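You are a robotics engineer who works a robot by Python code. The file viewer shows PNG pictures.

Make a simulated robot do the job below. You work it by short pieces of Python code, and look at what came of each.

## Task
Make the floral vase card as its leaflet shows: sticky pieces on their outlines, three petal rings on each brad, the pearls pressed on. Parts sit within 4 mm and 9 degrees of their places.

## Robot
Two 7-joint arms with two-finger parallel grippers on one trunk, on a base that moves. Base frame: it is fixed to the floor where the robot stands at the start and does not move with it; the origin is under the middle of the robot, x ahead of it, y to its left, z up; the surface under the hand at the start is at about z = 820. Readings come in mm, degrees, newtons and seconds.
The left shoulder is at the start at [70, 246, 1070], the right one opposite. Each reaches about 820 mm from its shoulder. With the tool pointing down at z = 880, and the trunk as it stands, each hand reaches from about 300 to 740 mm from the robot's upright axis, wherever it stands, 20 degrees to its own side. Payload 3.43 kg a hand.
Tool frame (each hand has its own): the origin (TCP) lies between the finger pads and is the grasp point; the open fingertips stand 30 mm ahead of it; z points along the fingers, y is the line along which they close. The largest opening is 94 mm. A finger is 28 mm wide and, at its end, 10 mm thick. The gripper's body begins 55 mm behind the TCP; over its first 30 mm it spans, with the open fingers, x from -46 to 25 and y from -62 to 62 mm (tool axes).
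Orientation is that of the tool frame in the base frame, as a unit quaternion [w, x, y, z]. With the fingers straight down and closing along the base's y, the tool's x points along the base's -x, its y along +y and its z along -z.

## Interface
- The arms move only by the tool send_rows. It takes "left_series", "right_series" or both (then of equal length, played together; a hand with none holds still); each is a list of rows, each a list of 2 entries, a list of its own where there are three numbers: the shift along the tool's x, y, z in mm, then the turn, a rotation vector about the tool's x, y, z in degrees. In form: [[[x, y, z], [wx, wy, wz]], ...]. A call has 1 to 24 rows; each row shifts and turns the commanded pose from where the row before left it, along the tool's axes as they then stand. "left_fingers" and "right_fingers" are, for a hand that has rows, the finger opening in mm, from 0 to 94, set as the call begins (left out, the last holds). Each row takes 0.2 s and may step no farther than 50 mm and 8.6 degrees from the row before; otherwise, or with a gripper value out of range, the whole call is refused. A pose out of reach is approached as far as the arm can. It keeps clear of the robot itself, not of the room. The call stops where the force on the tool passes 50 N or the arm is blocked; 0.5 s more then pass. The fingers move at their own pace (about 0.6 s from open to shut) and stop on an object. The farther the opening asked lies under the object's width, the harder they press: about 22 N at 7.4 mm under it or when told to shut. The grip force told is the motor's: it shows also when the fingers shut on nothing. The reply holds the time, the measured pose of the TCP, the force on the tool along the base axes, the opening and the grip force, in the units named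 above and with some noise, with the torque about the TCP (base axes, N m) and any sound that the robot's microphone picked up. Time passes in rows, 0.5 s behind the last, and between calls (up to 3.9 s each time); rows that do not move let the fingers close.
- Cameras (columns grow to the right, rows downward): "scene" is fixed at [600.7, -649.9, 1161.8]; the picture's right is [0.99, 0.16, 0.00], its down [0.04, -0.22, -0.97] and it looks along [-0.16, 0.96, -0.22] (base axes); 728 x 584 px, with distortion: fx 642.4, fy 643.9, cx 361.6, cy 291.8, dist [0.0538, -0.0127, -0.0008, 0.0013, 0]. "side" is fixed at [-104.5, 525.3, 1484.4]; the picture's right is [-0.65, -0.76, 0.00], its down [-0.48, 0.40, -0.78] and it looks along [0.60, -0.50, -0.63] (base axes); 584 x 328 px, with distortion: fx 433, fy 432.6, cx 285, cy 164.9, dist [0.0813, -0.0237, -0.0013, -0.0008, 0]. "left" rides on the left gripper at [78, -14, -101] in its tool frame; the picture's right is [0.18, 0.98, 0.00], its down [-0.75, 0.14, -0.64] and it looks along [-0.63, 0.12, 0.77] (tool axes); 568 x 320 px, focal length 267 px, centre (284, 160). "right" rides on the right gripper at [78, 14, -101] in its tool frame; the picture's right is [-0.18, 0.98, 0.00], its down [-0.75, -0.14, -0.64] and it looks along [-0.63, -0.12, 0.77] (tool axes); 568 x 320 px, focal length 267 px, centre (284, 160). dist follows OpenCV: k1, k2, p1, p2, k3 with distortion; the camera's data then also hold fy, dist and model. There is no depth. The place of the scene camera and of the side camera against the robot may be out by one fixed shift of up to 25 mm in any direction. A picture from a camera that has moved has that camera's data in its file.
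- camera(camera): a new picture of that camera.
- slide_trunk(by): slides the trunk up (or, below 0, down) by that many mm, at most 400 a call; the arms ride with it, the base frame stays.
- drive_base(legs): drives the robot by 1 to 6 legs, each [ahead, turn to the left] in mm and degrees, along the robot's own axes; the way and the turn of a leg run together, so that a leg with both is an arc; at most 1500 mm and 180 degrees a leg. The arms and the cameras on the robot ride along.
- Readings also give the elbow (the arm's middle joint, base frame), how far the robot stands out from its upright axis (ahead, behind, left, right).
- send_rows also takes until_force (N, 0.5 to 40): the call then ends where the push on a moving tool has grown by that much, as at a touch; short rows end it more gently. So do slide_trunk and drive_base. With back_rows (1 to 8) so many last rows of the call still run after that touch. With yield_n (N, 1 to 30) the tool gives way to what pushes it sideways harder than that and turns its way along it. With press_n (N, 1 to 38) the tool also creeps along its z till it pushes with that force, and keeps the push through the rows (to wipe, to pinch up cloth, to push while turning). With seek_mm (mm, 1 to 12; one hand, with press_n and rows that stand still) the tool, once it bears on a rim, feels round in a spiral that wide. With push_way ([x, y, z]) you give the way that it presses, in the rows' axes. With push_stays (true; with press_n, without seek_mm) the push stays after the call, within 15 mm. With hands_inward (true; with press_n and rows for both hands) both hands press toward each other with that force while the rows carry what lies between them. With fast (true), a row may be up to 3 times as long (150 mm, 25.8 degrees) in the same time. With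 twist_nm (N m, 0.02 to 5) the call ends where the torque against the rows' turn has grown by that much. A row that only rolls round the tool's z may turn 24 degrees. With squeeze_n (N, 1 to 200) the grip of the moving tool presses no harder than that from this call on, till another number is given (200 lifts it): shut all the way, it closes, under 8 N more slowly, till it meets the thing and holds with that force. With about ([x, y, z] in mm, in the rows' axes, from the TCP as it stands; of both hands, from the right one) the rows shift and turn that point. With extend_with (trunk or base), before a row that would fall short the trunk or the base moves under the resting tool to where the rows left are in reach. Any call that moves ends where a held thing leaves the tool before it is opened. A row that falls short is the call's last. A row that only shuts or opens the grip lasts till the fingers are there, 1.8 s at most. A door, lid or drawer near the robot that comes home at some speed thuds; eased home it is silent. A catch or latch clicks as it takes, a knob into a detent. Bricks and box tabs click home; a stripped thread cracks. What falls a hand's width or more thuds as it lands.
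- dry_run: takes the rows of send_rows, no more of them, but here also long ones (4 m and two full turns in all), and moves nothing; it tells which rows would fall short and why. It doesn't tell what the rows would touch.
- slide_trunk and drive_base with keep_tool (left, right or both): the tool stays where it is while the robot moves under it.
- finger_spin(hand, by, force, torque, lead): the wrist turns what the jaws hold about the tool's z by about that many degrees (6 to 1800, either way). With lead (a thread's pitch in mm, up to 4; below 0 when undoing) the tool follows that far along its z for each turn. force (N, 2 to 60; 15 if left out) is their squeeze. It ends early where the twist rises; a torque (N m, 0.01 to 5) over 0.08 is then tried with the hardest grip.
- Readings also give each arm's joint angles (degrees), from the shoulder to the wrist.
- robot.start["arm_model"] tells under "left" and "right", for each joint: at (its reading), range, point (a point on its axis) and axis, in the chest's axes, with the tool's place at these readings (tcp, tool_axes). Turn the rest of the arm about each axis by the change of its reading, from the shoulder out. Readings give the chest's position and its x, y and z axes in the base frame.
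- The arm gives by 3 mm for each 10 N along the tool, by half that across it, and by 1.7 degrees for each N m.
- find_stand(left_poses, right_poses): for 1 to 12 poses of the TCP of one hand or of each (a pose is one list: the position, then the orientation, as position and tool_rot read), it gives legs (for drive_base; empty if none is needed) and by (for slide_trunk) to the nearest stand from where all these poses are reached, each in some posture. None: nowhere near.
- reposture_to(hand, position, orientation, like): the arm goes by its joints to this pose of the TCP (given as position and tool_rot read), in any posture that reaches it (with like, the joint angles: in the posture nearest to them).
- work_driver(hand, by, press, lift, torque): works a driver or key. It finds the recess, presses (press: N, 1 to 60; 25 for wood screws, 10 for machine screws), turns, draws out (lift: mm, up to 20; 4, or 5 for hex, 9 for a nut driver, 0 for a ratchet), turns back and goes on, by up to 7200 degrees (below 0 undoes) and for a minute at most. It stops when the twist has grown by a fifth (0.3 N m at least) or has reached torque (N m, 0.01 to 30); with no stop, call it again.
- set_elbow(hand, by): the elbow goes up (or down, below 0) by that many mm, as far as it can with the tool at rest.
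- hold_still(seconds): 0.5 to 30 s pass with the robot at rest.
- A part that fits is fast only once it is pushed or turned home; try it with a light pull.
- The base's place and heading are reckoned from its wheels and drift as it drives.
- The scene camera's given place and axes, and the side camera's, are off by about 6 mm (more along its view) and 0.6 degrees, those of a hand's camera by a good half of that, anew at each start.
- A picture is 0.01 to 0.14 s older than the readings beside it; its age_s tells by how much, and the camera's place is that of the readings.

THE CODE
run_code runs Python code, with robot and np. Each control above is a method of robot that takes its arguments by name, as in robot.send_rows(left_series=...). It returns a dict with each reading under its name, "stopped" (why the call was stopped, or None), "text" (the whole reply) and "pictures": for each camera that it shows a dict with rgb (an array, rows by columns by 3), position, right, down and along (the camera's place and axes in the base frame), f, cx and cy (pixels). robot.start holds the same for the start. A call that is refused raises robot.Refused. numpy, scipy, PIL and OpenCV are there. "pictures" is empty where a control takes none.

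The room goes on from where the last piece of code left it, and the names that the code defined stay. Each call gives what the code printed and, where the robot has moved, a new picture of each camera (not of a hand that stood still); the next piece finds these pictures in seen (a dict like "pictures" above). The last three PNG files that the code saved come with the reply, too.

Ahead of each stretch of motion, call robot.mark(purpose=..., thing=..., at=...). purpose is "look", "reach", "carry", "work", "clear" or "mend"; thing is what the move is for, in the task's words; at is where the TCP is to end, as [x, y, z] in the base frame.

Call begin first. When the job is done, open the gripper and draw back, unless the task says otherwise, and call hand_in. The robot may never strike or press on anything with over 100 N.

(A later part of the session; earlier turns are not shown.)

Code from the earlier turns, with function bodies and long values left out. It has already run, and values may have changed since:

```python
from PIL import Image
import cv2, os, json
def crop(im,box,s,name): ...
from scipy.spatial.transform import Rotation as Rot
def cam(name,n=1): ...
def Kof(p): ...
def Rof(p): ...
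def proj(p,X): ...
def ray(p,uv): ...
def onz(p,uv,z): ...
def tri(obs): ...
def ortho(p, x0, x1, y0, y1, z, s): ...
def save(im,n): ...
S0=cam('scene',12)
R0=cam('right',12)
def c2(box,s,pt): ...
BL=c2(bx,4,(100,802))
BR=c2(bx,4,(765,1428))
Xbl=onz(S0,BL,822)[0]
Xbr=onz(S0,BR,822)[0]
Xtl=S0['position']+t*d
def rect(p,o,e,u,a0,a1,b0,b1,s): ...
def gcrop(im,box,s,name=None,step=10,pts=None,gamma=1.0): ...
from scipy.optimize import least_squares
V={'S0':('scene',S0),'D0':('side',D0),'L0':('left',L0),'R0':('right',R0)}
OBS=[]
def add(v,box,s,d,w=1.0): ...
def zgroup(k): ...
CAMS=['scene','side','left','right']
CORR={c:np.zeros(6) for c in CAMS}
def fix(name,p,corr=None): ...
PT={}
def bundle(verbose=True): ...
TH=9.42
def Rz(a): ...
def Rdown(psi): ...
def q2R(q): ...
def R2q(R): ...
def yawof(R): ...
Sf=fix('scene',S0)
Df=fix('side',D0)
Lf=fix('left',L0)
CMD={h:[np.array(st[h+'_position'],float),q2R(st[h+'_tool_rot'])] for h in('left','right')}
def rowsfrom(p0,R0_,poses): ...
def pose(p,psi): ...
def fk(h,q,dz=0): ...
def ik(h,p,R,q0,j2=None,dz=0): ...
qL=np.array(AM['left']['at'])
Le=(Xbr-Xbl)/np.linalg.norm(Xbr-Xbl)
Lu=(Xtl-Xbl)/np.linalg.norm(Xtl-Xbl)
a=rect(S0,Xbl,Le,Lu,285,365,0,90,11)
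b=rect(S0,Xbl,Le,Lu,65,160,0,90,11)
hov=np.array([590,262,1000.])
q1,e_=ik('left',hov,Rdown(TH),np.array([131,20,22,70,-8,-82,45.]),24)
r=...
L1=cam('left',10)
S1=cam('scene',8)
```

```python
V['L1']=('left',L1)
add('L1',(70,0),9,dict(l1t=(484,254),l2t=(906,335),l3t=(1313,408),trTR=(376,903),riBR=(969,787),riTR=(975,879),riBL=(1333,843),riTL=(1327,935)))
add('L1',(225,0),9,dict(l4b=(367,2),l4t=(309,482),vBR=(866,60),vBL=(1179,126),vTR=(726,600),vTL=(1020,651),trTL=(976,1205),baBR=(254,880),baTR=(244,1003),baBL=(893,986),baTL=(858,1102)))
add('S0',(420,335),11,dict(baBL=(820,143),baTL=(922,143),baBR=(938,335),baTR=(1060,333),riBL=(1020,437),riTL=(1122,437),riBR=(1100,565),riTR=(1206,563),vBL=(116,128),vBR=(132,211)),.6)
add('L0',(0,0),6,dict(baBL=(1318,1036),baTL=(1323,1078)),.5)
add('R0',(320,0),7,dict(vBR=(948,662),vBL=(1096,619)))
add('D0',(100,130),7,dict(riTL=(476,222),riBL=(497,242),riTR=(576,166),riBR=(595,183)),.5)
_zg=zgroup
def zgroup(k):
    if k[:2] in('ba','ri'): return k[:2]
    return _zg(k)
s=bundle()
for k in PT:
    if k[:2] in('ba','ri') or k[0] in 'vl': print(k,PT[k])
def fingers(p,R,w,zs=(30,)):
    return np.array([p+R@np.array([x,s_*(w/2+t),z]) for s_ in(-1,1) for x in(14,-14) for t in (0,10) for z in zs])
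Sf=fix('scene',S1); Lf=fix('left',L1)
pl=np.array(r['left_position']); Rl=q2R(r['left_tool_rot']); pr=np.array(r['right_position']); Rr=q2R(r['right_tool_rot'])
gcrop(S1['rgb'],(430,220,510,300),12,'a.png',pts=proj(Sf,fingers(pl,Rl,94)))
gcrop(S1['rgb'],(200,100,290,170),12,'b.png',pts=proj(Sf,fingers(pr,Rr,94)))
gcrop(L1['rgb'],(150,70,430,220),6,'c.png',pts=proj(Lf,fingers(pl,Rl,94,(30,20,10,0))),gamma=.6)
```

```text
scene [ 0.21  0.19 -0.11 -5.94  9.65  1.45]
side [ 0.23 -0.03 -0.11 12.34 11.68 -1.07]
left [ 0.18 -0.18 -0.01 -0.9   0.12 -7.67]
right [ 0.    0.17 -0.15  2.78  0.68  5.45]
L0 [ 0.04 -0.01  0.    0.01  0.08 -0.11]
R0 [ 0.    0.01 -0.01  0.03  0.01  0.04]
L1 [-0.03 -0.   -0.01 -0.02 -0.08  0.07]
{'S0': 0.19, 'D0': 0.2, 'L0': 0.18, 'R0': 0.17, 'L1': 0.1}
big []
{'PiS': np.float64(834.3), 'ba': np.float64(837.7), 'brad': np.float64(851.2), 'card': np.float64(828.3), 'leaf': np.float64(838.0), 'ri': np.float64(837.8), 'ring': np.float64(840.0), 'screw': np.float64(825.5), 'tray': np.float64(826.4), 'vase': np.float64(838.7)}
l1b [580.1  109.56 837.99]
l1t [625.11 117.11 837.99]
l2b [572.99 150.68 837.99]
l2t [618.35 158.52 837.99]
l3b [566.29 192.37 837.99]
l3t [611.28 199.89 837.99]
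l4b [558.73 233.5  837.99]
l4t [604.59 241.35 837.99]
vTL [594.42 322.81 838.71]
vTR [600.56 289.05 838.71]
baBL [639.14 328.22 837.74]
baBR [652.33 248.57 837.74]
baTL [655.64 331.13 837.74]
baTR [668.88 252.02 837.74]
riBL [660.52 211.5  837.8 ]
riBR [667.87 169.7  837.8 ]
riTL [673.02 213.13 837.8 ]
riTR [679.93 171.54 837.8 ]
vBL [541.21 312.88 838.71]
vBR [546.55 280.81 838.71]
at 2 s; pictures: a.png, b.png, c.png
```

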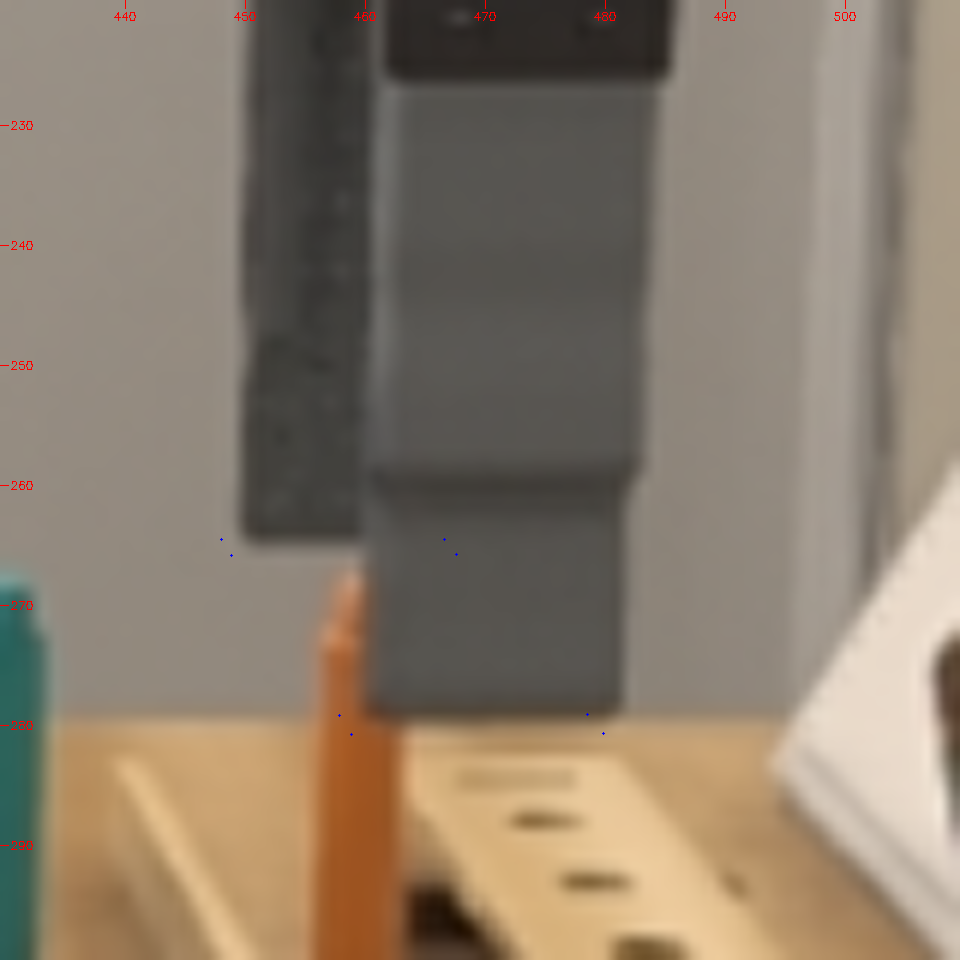

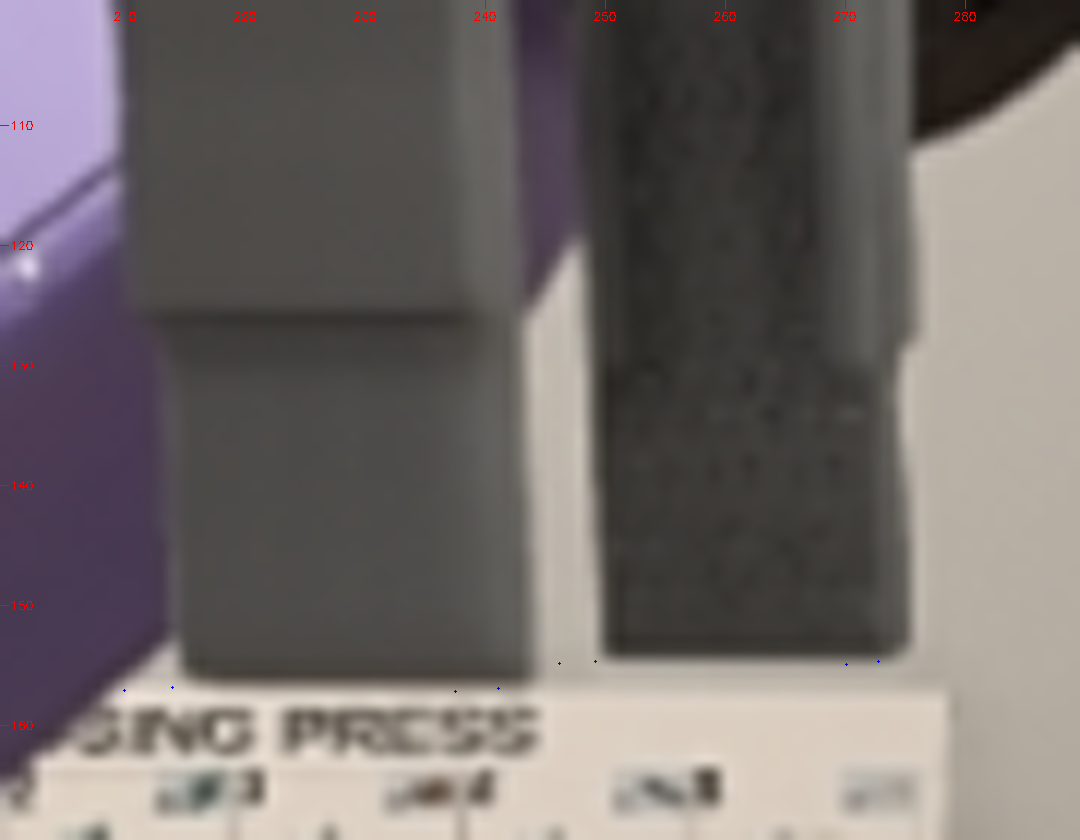

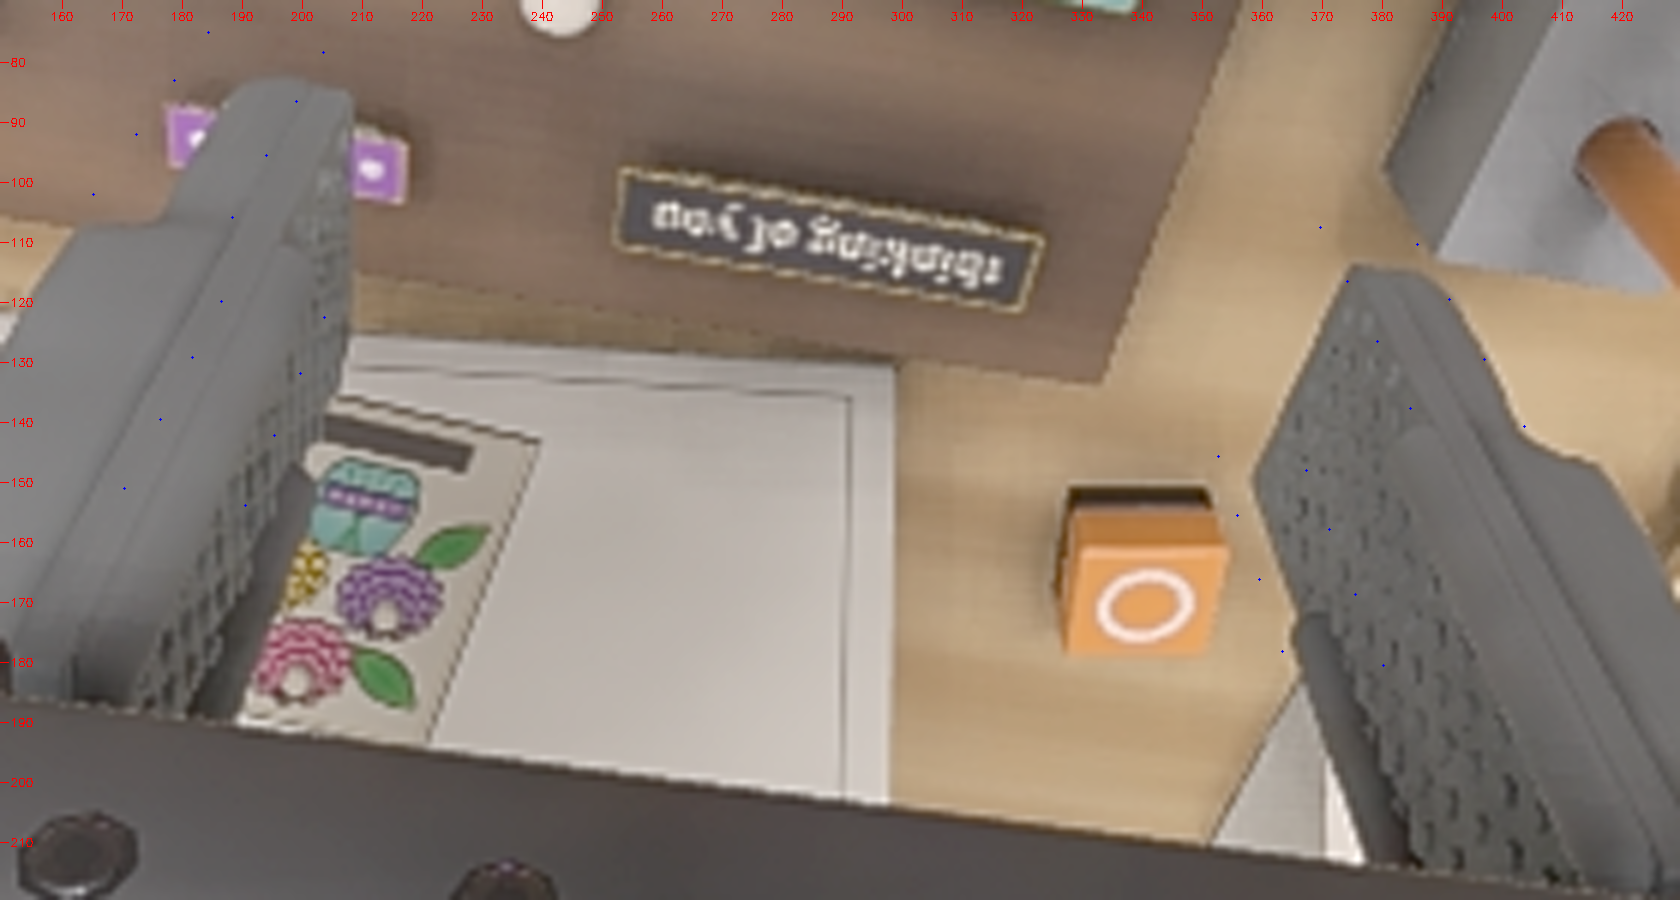

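```python
FOBS=[]  # view, world point, uv, weight
def addf(v,p,R,loc,uv,w=1.): FOBS.append((v,np.array(p)+R@np.array(loc,float),np.array(uv,float),w))
V['S1']=('scene',S1)
HW=13.1
# camera pose in tool frame, as given
def tool_of(p_,h='left'):
    sg=-1 if h=='left' else 1
    return None
addf('L1',pl,Rl,(HW,47,30),c2((150,70),6,(1351,265)),.6); addf('L1',pl,Rl,(-HW,47,30),c2((150,70),6,(1253,481)),.6); addf('L1',pl,Rl,(HW,-47,30),c2((150,70),6,(353,91)),.6)
addf('S1',pr,Rr,(HW,47,30),c2((200,100),12,(603,657)),.7); addf('S1',pr,Rr,(-HW,47,30),c2((200,100),12,(877,657)),.7)
addf('S1',pl,Rl,(HW,47,30),c2((430,220),12,(246,545)),.7)
p0r=np.array(robot.start['right_position']); R0r=q2R(robot.start['right_tool_rot'])
g=gcrop(R0['rgb'],(160,65,420,180),6,'a.png',gamma=.6,pts=proj(fix('right',R0),[p0r+R0r@np.array([x,y,30]) for x in(-HW,HW) for y in (-47,47)]))
gcrop(L1['rgb'],(185,75,235,150),14,'b.png',gamma=.5)
```

```text
at 2 s; pictures: a.png, b.png
```

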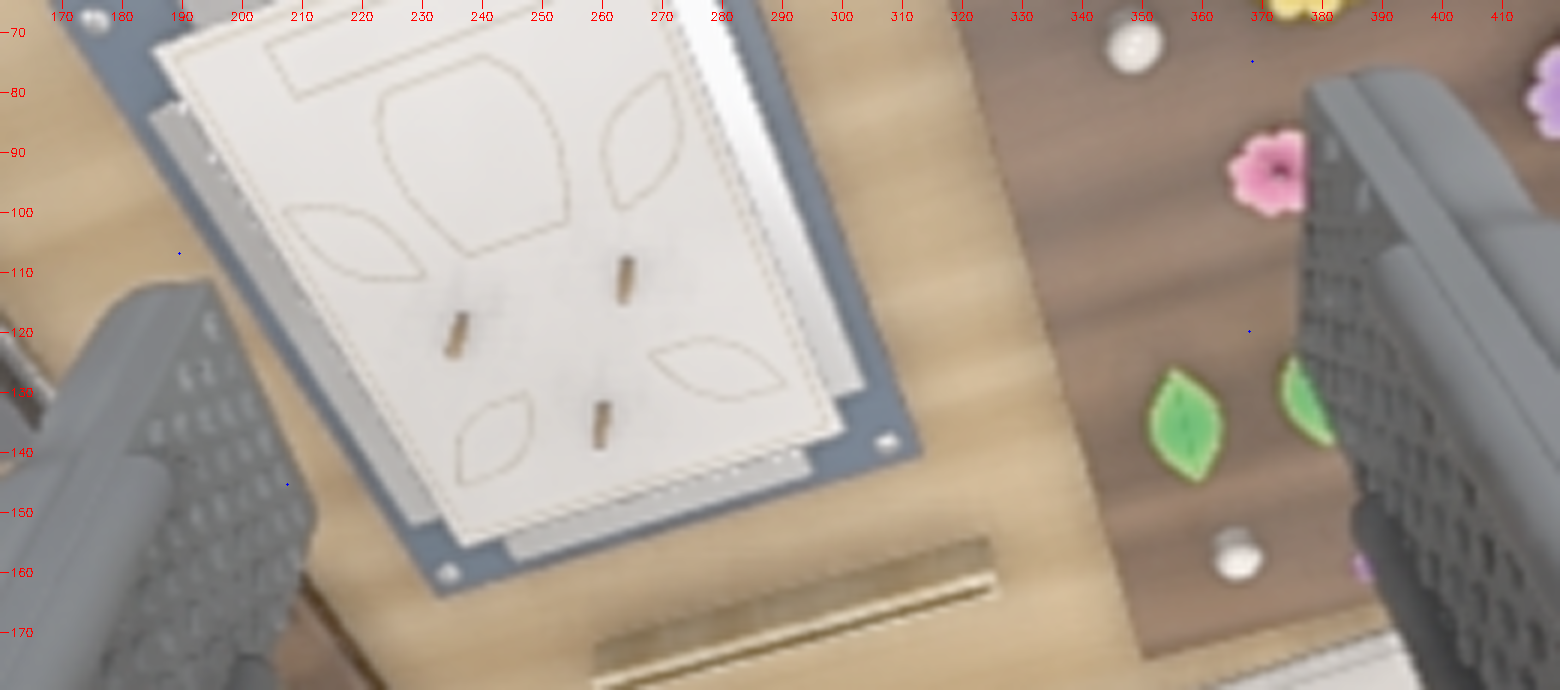

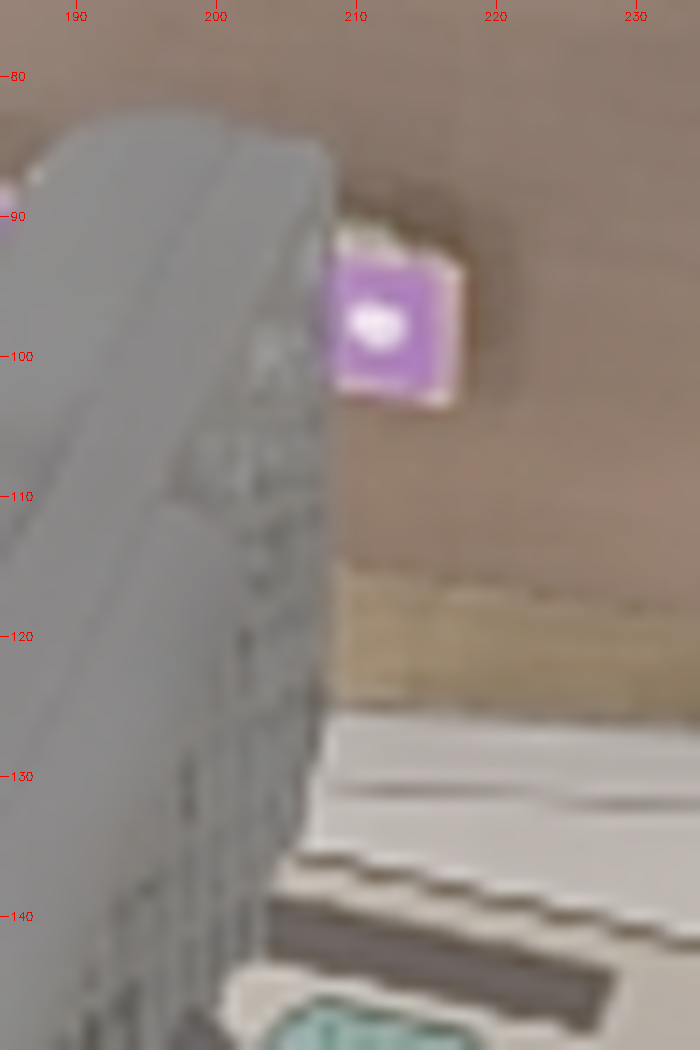

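```python
for loc,q in [((HW,-47,30),(210,278)),((-HW,-47,30),(318,518)),((HW,47,30),(1305,84)),((-HW,47,30),(1298,362))]:
    addf('R0',p0r,R0r,loc,c2((160,65),6,q),.5)
addf('L1',pl,Rl,(-HW,-47,30),(208.2,127.5),.25)
DV={}
def bundle(verbose=True):
    keys=sorted({o[1] for o in OBS}); 
    xyk=lambda k: k[:2] if k in('bT0','bL0','bR0','bT1','bL1','bR1') else k
    xk=sorted({xyk(k) for k in keys}); zk=sorted({zgroup(k) for k in keys})
    hv=[v for v in V if V[v][0] in('left','right')]
    for k in keys:
        if k not in PT:
            o=[o for o in OBS if o[1]==k][0]; PT[k]=onz(fix(*V[o[0]]),o[2],835)[0]
    x0=np.r_[np.concatenate([CORR[c] for c in CAMS]),np.zeros(6*len(hv)),np.concatenate([PT[[k for k in keys if xyk(k)==q][0]][:2] for q in xk]),[PT[[k for k in keys if zgroup(k)==q][0]][2] for q in zk]]
    n0=24+6*len(hv); n1=n0+2*len(xk)
    ix=np.array([xk.index(xyk(o[1])) for o in OBS]); iz=np.array([zk.index(zgroup(o[1])) for o in OBS])
    UV=np.array([o[2] for o in OBS]); Wt=np.array([o[3] for o in OBS]); vi={v:np.array([i for i,o in enumerate(OBS) if o[0]==v],int) for v in V}
    sig={'scene':[.6]*3+[14]*3,'side':[.6]*3+[14]*3,'left':[.4]*3+[3,3,5],'right':[.4]*3+[3,3,5]}
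    def f(x,raw=False):
        X=np.c_[x[n0:n1].reshape(-1,2)[ix],x[n1:][iz]]; r=np.zeros((len(OBS),2)); rf=[]
        for v,(cn,p) in V.items():
            if len(vi[v])==0: continue
            c=x[6*CAMS.index(cn):6*CAMS.index(cn)+6].copy()
            if v in hv: c=c+x[24+6*hv.index(v):30+6*hv.index(v)]
            r[vi[v]]=proj(fix(cn,p,c),X[vi[v]])-UV[vi[v]]
        fc={v:fix(V[v][0],V[v][1],x[6*CAMS.index(V[v][0]):6*CAMS.index(V[v][0])+6]) for v in {o[0] for o in FOBS}}
        rf=np.array([proj(fc[v],X_)[0]-uv for v,X_,uv,w in FOBS])
        if raw: return r,rf
        return np.r_[(r*Wt[:,None]).ravel()/.3,(rf*np.array([o[3] for o in FOBS])[:,None]).ravel()/.3,np.concatenate([x[6*i:6*i+6]/sig[c] for i,c in enumerate(CAMS)]),(x[24:n0].reshape(-1,6)/[.08,.08,.08,.3,.3,.3]).ravel()]
    s=least_squares(f,x0,loss='soft_l1',f_scale=2); x=s.x
    for i,c in enumerate(CAMS): CORR[c]=x[6*i:6*i+6]
    for j,v in enumerate(hv): DV[v]=x[24+6*j:30+6*j]
    for k in keys: PT[k]=np.r_[x[n0:n1].reshape(-1,2)[xk.index(xyk(k))],x[n1+zk.index(zgroup(k))]]
    r,rf=f(x,True)
    if verbose:
        for c in CAMS: print(c,np.round(CORR[c],2))
        for j,v in enumerate(hv): print(v,np.round(x[24+6*j:30+6*j],2))
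        print({v:round(float(np.sqrt((r[vi[v]]**2).mean())),2) for v in V if len(vi[v])})
        print('big',[(o[0],o[1],np.round(q,1)) for o,q in zip(OBS,r) if np.abs(q).max()>1.0])
        print('fing',[(o[0],list(np.round(q,1))) for o,q in zip(FOBS,rf.tolist())].__repr__().replace('np.float64',''))
        print({z:round(float(x[n1+i]),1) for i,z in enumerate(zk)})
    return s
s=bundle()
ban=np.mean([PT['ba'+k] for k in('BL','BR','TL','TR')],0); print(ban)
for k in PT:
    if k[:2] in('ba','ri','bT','bL','bR') or k[0] in 'c': print(k,PT[k])
```

```text
scene [ 0.28  0.1  -0.13 -9.45 10.65 -2.3 ]
side [ 0.21 -0.01 -0.2  16.46 12.65  1.25]
left [ 0.18 -0.08 -0.   -3.69 -2.85 -7.22]
right [ 0.07  0.21 -0.25 -0.82 -2.25  6.92]
L0 [ 0.07 -0.01  0.   -0.08  0.15 -0.14]
R0 [ 0.02  0.01 -0.01  0.01  0.07 -0.43]
L1 [-0.05  0.   -0.01  0.01 -0.1  -0.15]
{'S0': 0.2, 'D0': 0.19, 'L0': 0.19, 'R0': 0.19, 'L1': 0.1}
big []
fing [('L1', [(-0.2), (0.1)]), ('L1', [(-0.3), (-0.6)]), ('L1', [(0.5), (0.5)]), ('S1', [(-0.4), (-0.5)]), ('S1', [(-0.9), (-0.5)]), ('S1', [(0.3), (-0.6)]), ('R0', [(0.7), (0.6)]), ('R0', [(0.4), (-1.1)]), ('R0', [(-0.4), (0.6)]), ('R0', [(-0.6), (-0.7)]), ('L1', [(0.4), (-1.4)])]
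{'PiS': 832.8, 'ba': 836.1, 'brad': 849.7, 'card': 826.7, 'leaf': 836.5, 'ri': 836.2, 'ring': 838.4, 'screw': 823.9, 'tray': 824.8, 'vase': 837.1}
[652.72 285.98 836.12]
bL0 [513.31 -54.6  826.69]
bL1 [513.31 -54.6  849.7 ]
bR0 [ 522.46 -109.85  826.69]
bR1 [ 522.46 -109.85  849.7 ]
bT0 [563.35 -74.84 826.69]
bT1 [563.35 -74.84 849.7 ]
cBL [400.61 -30.07 826.69]
cBR [ 423.57 -168.93  826.69]
cTL [588.46   0.66 826.69]
cTR [ 611.49 -137.97  826.69]
baBL [637.89 324.15 836.12]
baBR [651.03 244.66 836.12]
baTL [654.39 327.03 836.12]
baTR [667.57 248.09 836.12]
riBL [659.17 207.64 836.23]
riBR [666.49 165.9  836.23]
riTL [671.66 209.25 836.23]
riTR [678.54 167.71 836.23]
at 2 s; pictures: none, as the robot has not moved
```

```python
from scipy.spatial.transform import Slerp
LAST={}
def ease(n):
    t=np.arange(1,n+1)/n
    if n<3: return t
    # trapezoid speed
    tt=np.linspace(0,1,401); a=min(.5,max(.25,2./n)); v=np.minimum(1,np.minimum(tt,1-tt)/a+.12); s=np.r_[0,np.cumsum((v[1:]+v[:-1])/2)]; s/=s[-1]
    return np.interp(t,tt,s)
def chaikin(P_,r=25.):
    # round the corners of a polyline
    P_=[np.array(p,float) for p in P_]; out=[P_[0]]
    for i in range(1,len(P_)-1):
        a,b,c=P_[i-1],P_[i],P_[i+1]; la=np.linalg.norm(b-a); lc=np.linalg.norm(c-b)
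        if la<1e-6 or lc<1e-6: continue
        p=b+(a-b)/la*min(r,la*.5); q=b+(c-b)/lc*min(r*2,lc*.5)
        for t in np.linspace(0,1,9): out.append((1-t)**2*p+2*t*(1-t)*b+t*t*q)
    out.append(P_[-1]); return np.array(out)
def plan(h,wps,R1,vmax=42,n=None,turn=(0,1),r=25.):
    p0,Ra=CMD[h]; C=chaikin([p0]+list(wps),r); seg=np.linalg.norm(np.diff(C,axis=0),axis=1); S=np.r_[0,np.cumsum(seg)]; L=S[-1]
    sl=Slerp([0,1],Rot.from_matrix([Ra,R1]))
    for m in ([n] if n else range(1,25)):
        s=ease(m); Pp=np.stack([np.interp(s*L,S,C[:,i]) for i in range(3)],1) if L>1e-6 else np.tile(p0,(m,1))
        w=np.clip((s-turn[0])/(turn[1]-turn[0]),0,1); Rs=sl(w).as_matrix()
        rows=rowsfrom(p0,Ra,list(zip(Pp,Rs)))
        if max(np.linalg.norm(a) for a,b in rows)<=vmax and max(np.linalg.norm(b) for a,b in rows)<=8.3: break
    return rows
def show(r,h='left'):
    p=np.array(r[h+'_position']); R=q2R(r[h+'_tool_rot'])
    print('t',r['t'],'stop:',r['stopped'],'pos',p,'err',p-CMD[h][0],'rot err',np.degrees(Rot.from_matrix(R@CMD[h][1].T).as_rotvec()),'F',r[h+'_force'],'w',r[h+'_gripper_width'],'grip',r[h+'_finger_force'],'q',r[h+'_joint angles'])
    std={'t','stopped','text','pictures','trunk travel left (down, up)','robot x, y, heading','stands out','chest position','chest axes'}|{a+'_'+b for a in('left','right') for b in('position','tool_rot','force','torque','gripper_width','finger_force','joint angles','elbow')}
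    ex={k:v for k,v in r.items() if k not in std}
    if ex: print('   ',ex)
def apply(h,rows):
    p,R=CMD[h]; p=p.copy()
    for a,b in rows: p=p+R@np.array(a); R=R@Rot.from_rotvec(np.radians(b)).as_matrix()
    CMD[h]=[p,R]
def run(rows,fingers=None,rrows=None,**kw):
    global LAST
    a=dict(left_series=rows,**kw)
    if fingers is not None: a['left_fingers']=float(fingers)
    if rrows is not None: a['right_series']=rrows
    r=robot.send_rows(**a); apply('left',rows)
    if rrows is not None: apply('right',rrows)
    LAST=r; show(r); return r
def mark(purpose,thing,at): robot.mark(purpose=purpose,thing=thing,at=[round(float(a),1) for a in at])
ZERO=[[0,0,0],[0,0,0]]
tgt=np.array([ban[0],ban[1],885.])
rr=plan('right',[np.array([380,-330,1130.])],Rdown(-35),vmax=46)
lr=plan('left',[tgt+[0,0,40],tgt],Rdown(TH),n=len(rr))
print(len(rr),robot.dry_run(left_series=lr,right_series=rr)['text'])
mark('reach','banner (sticky piece)',tgt)
r=run(lr,rrows=rr); show(r,'right')
```

```text
10 every row is in reach
t 4.9 stop: None pos [652.8 285.7 884.6] err [ 0.08 -0.28 -0.4 ] rot err [ 0.23  0.02 -0.13] F [-0.4, 0.1, -0.5] w 94.0 grip 0.1 q [114.6, 19.9, 31.1, 53.1, -14.7, -84.2, 44.9]
    {"left joints allow a turn about the tool's z of": [230.0, -150.0], "right joints allow a turn about the tool's z of": [340.0, -10.0]}
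t 4.9 stop: None pos [ 379.7 -328.9 1131.6] err [-0.3  1.1  1.6] rot err [ 0.04 -0.25  0.09] F [-0.6, -0.3, 0.2] w 94.0 grip 0.1 q [163.9, 67.4, 49.9, 110.2, 68.1, 141.7, -161.0]
    {"left joints allow a turn about the tool's z of": [230.0, -150.0], "right joints allow a turn about the tool's z of": [340.0, -10.0]}
at 5 s; pictures: scene, right, left, side
```

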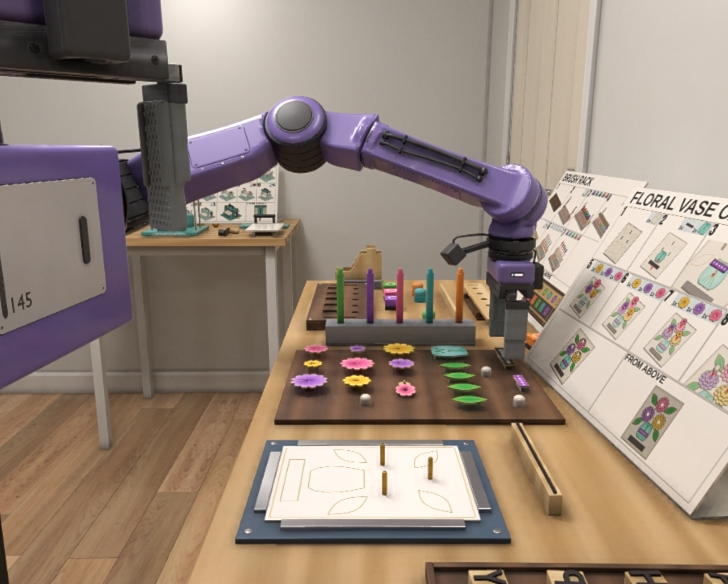

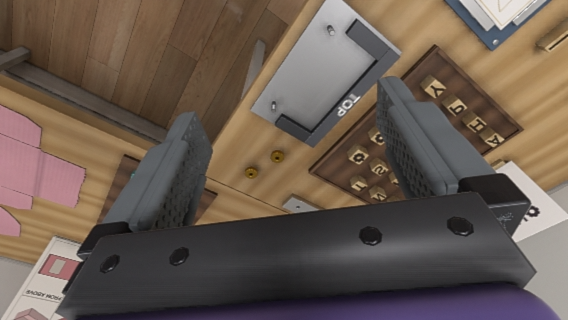

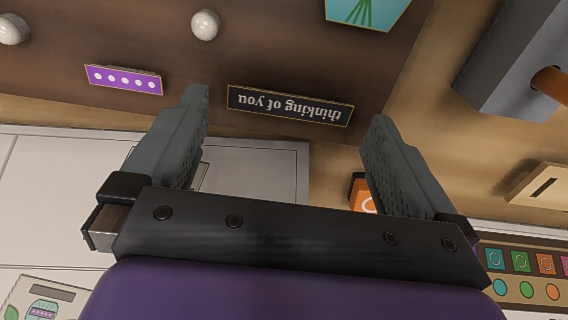

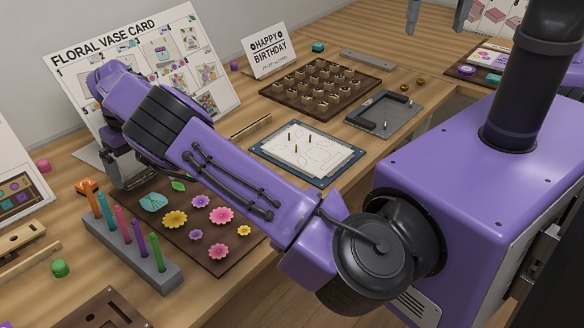

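```python
L2=cam('left',10); D2=cam('side',10); S2=cam('scene',6)
gcrop(L2['rgb'],(215,60,400,150),8,'a.png',gamma=.6,pts=proj(fix('left',L2),[PT[k] for k in PT if k[:2]=='ba' or k=='trTL']))
gcrop(L2['rgb'],(0,0,230,110),7,'b.png',gamma=.6,pts=proj(fix('left',L2),[PT[k] for k in PT if k[:2]=='ri']))
gcrop(D2['rgb'],(100,0,245,125),9,'c.png',step=0)
gcrop(L2['rgb'],(310,0,430,50),8,'d.png',gamma=.6,pts=proj(fix('left',L2),[PT[k] for k in PT if k[:1]=='v']))
A=np.array(Image.open('a.png'));B=np.array(Image.open('d.png'))
C=np.zeros((A.shape[0]+B.shape[0],A.shape[1],3),np.uint8); C[:A.shape[0]]=A; C[A.shape[0]:,:B.shape[1]]=B; os.remove('d.png'); save(C,'a.png')
```

```text
at 5 s; pictures: b.png, c.png, a.png
```

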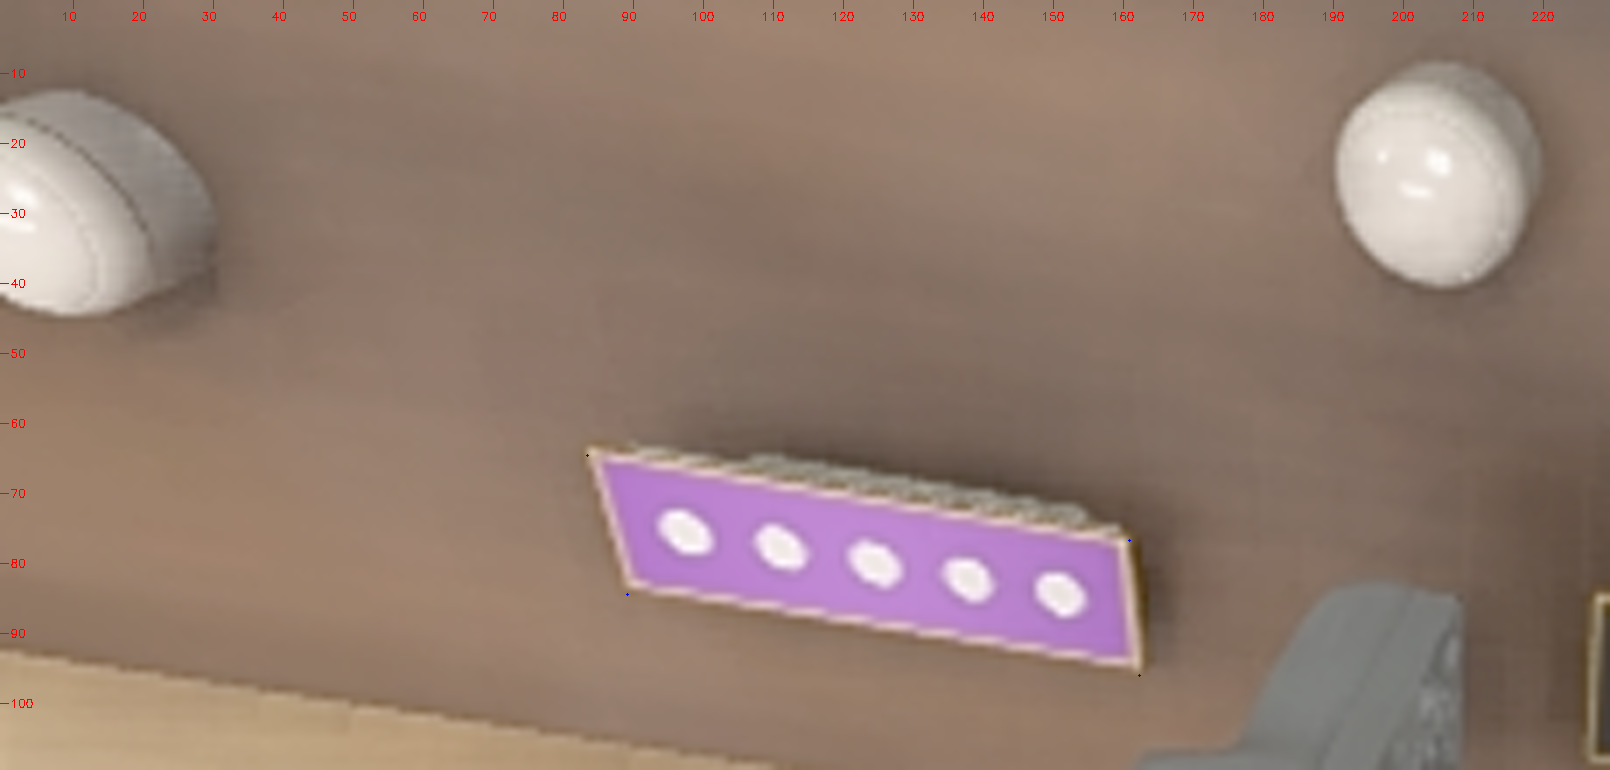

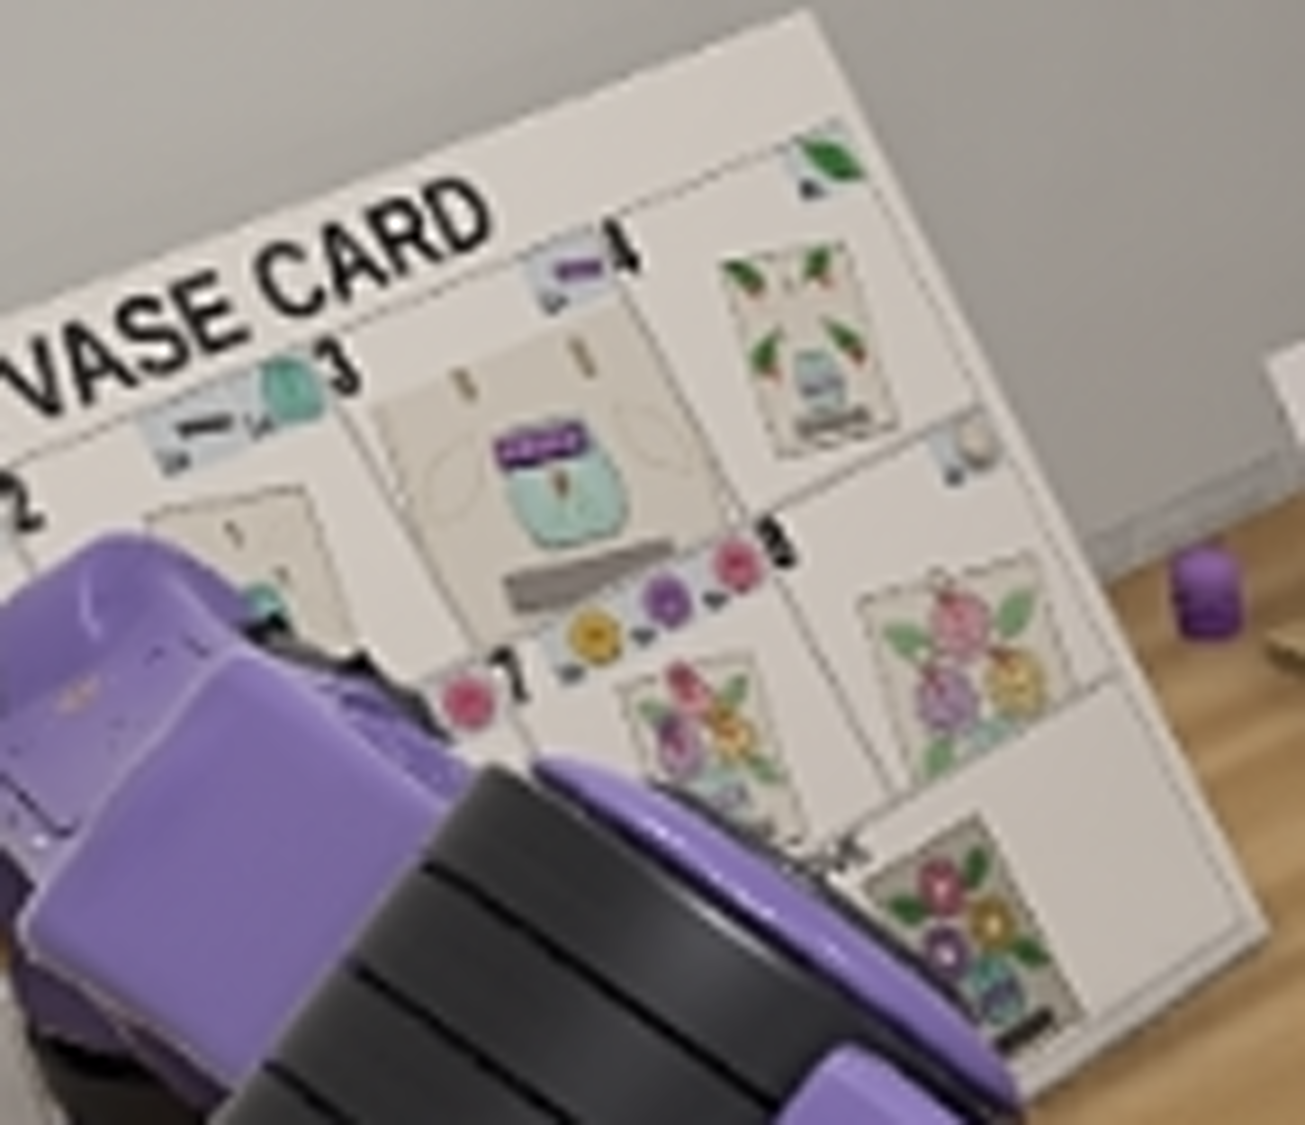

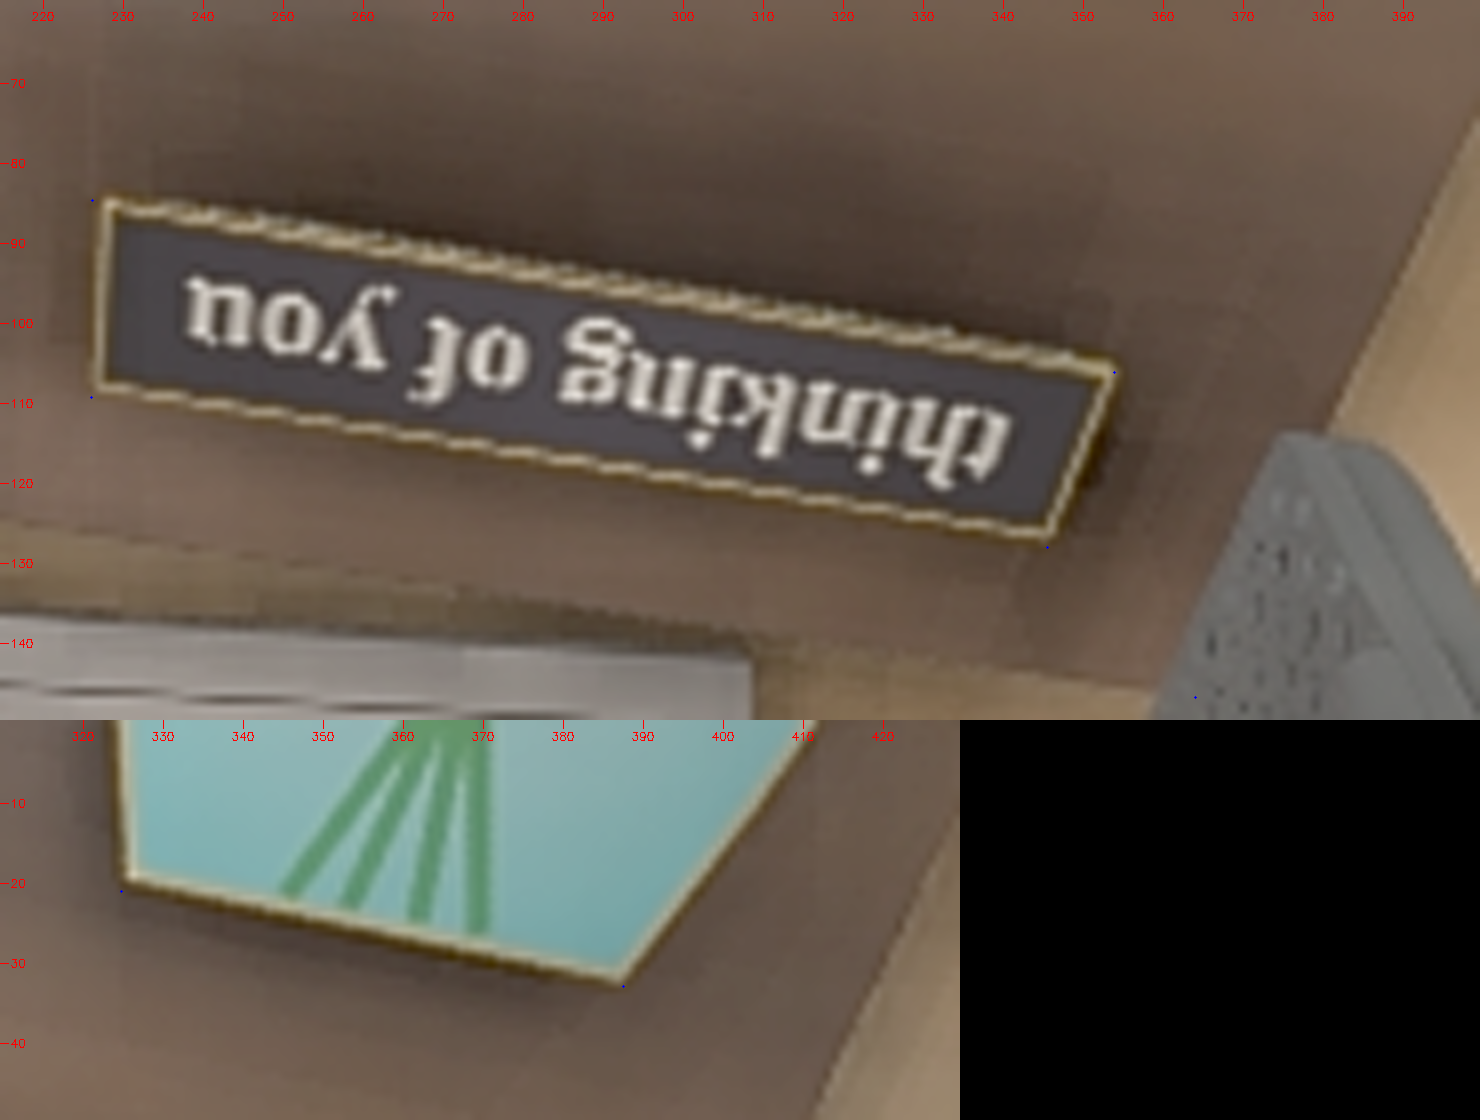

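```python
V['L2']=('left',L2)
add('L2',(215,60),8,dict(baBR=(101,199),baTR=(93,392),baBL=(1118,366),baTL=(1051,542)))
add('L2',(0,0),7,dict(riBR=(586,451),riTR=(627,590),riBL=(1130,537),riTL=(1141,668)))
add('L2',(310,0),8,dict(vTR=(124,164),vTL=(626,263)))
s=bundle()
ban=np.mean([PT['ba'+k] for k in('BL','BR','TL','TR')],0); d=PT['baBL']+PT['baTL']-PT['baBR']-PT['baTR']; print(ban,np.linalg.norm(d)/2,np.degrees(np.arctan2(d[1],d[0]))-90)
tgt=ban+[0,0,30-2.6]
mark('reach','banner (sticky piece)',tgt)
r=run(plan('left',[tgt],Rdown(TH),vmax=9),fingers=90)
r=run([ZERO],fingers=73)
L3=cam('left',6); S3=cam('scene',6)
gcrop(L3['rgb'],(190,70,400,170),7,'a.png',gamma=.6)
gcrop(S3['rgb'],(480,335,545,400),14,'b.png',gamma=.6)
```

```text
scene [ 0.28  0.11 -0.13 -9.4  10.6  -1.85]
side [ 0.21 -0.01 -0.19 16.53 12.6   1.47]
left [ 0.15 -0.11 -0.   -3.78 -2.75 -7.26]
right [ 0.06  0.2  -0.24 -0.84 -2.23  6.96]
L0 [ 0.07  0.01  0.   -0.08  0.15 -0.16]
R0 [ 0.02  0.   -0.01  0.02  0.06 -0.41]
L1 [-0.06 -0.01 -0.01  0.05 -0.13 -0.18]
L2 [ 0.02  0.    0.   -0.07  0.08  0.04]
{'S0': 0.2, 'D0': 0.2, 'L0': 0.19, 'R0': 0.19, 'L1': 0.13, 'L2': 0.07}
big []
fing [('L1', [(-0.3), (0.1)]), ('L1', [(-0.3), (-0.6)]), ('L1', [(0.6), (0.5)]), ('S1', [(-0.3), (-0.6)]), ('S1', [(-0.9), (-0.5)]), ('S1', [(0.5), (-0.6)]), ('R0', [(0.7), (0.6)]), ('R0', [(0.3), (-1.1)]), ('R0', [(-0.4), (0.6)]), ('R0', [(-0.6), (-0.7)]), ('L1', [(0.4), (-1.5)])]
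{'PiS': 832.9, 'ba': 836.1, 'brad': 849.8, 'card': 826.8, 'leaf': 836.6, 'ri': 836.4, 'ring': 838.5, 'screw': 824.0, 'tray': 824.9, 'vase': 837.1}
[652.45 286.13 836.12] 80.15344442774473 9.553862531526221
t 6.1 stop: None pos [652.7 285.9 863.3] err [ 0.25 -0.23 -0.22] rot err [-0.24  0.1  -0.13] F [0.2, 0.2, -0.1] w 90.1 grip 0.1 q [113.0, 20.1, 30.7, 53.7, -15.6, -81.2, 43.8]
    {"left joints allow a turn about the tool's z of": [230.0, -150.0]}
t 6.7 stop: None pos [653.8 286.9 862.7] err [ 1.35  0.77 -0.82] rot err [-0.12  0.1  -0.13] F [-1.0, 1.8, 0.8] w 79.0 grip 16.9 q [113.0, 20.0, 30.7, 53.6, -15.6, -81.3, 43.8]
    {'left_mean force': [-0.37, 1.5, 0.65], 'right_mean force': [-0.08, -0.01, 0.34], "left joints allow a turn about the tool's z of": [230.0, -150.0]}
at 7 s; pictures: scene, left, side, a.png, b.png
```

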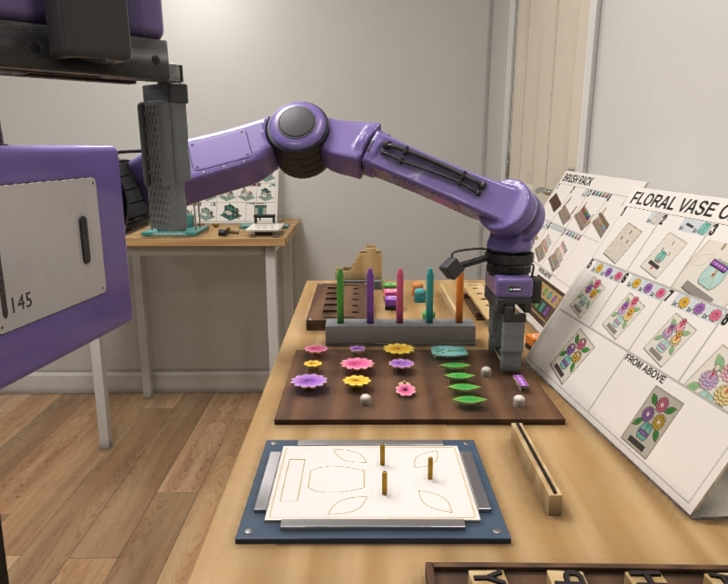

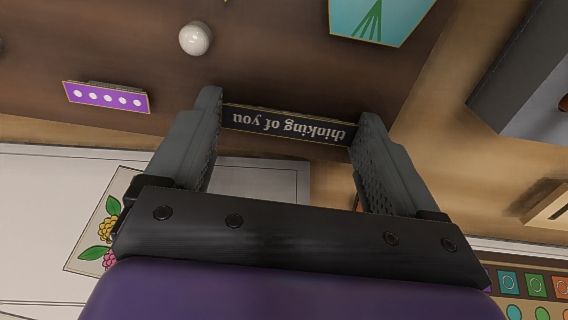

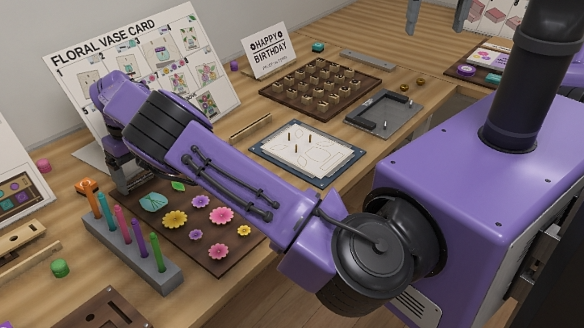

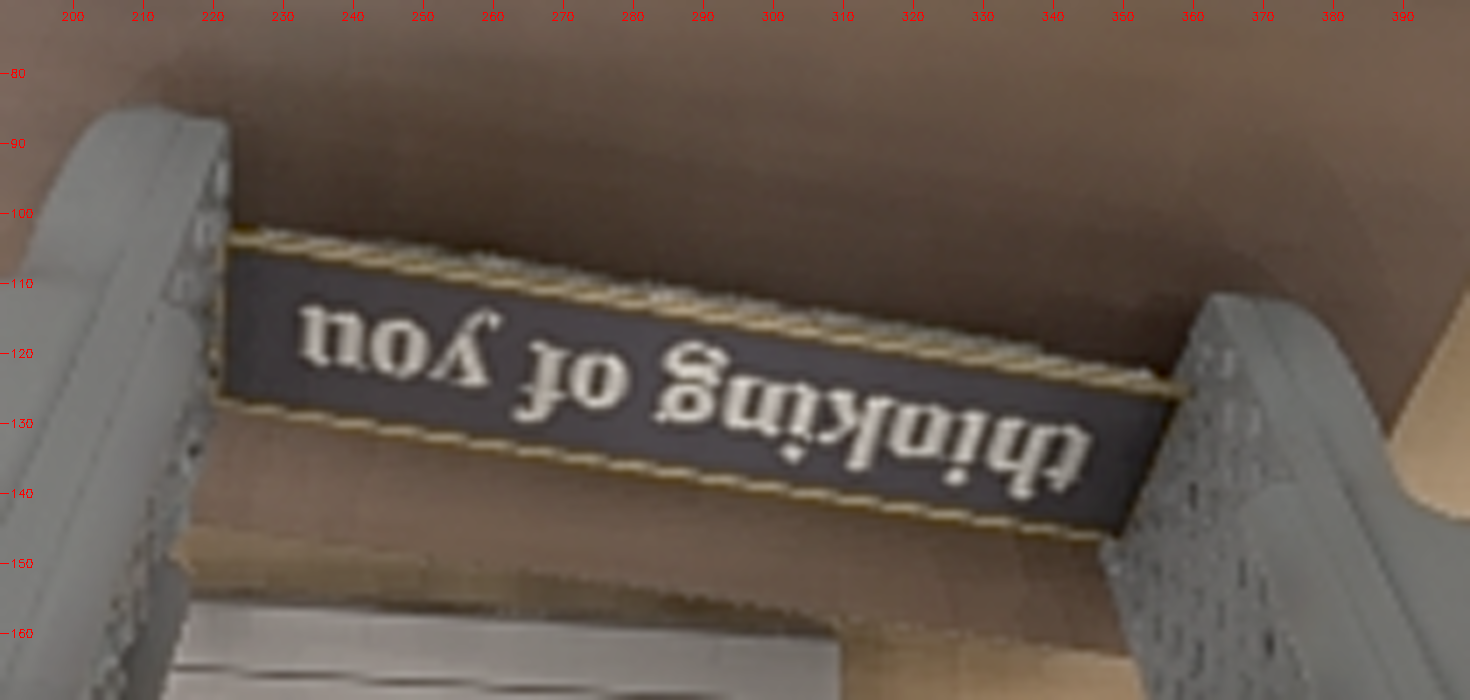

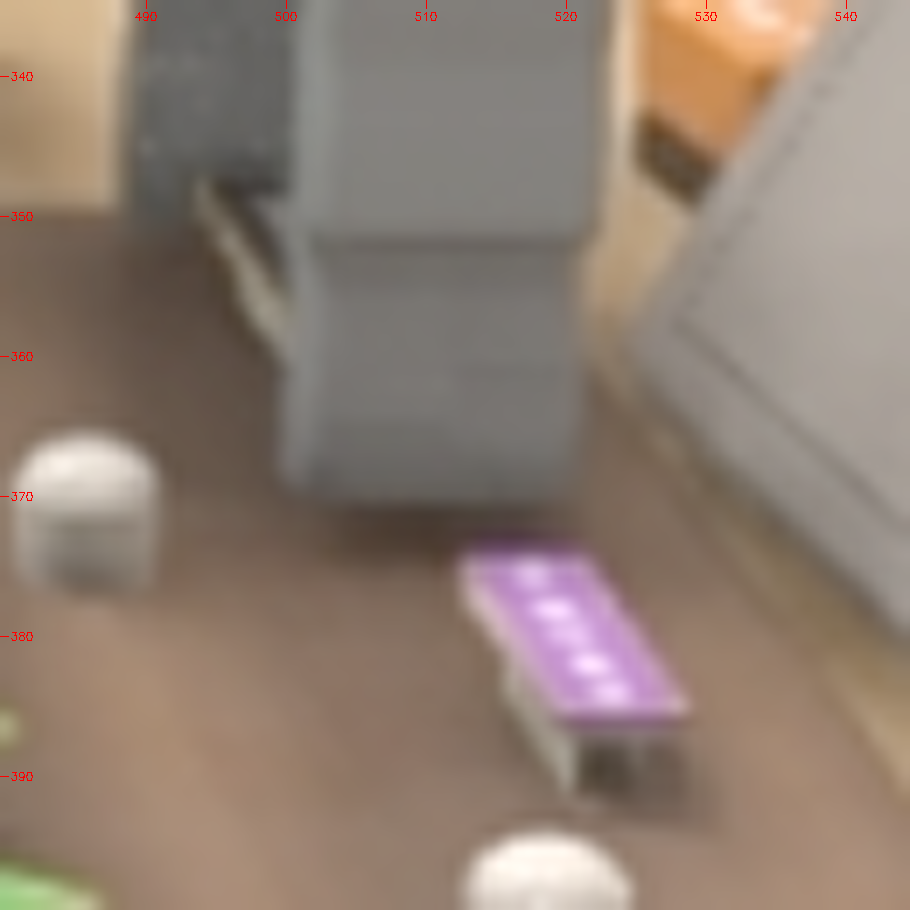

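```python
ob=np.mean([PT['ob'+k] for k in('BL','BR','TL','TR')],0); print(ob)
tgt=ob+[0,0,30+16]
p0=CMD['left'][0]
rows=plan('left',[p0+[0,0,45],np.array([tgt[0],tgt[1],905.]),tgt],Rdown(TH),r=28)
t=robot.dry_run(left_series=rows)['text']; print(len(rows),t)
if t.startswith('every'):
    mark('carry','banner (sticky piece)',ob+[0,0,30])
    r=run(rows)
    L4=cam('left',8); S4=cam('scene',8)
    gcrop(L4['rgb'],(150,40,440,210),5,'a.png',pts=proj(fix('left',L4),[PT[k] for k in PT if k[0] in'oc' or k[:2] in('bL','bR','bT')]))
    gcrop(S4['rgb'],(255,410,335,520),10,'b.png',gamma=.8)
```

```text
[430.16 -96.5  826.79]
15 every row is in reach
t 10.2 stop: None pos [429.5 -97.6 872. ] err [-0.66 -1.1  -0.79] rot err [-0.12  0.1  -0.13] F [-0.6, -0.3, -0.1] w 79.0 grip 17.4 q [132.0, -14.7, 47.2, 86.3, -14.9, -63.2, 89.8]
    {"left joints allow a turn about the tool's z of": [320.0, -10.0]}
at 10 s; pictures: scene, left, side, a.png, b.png
```

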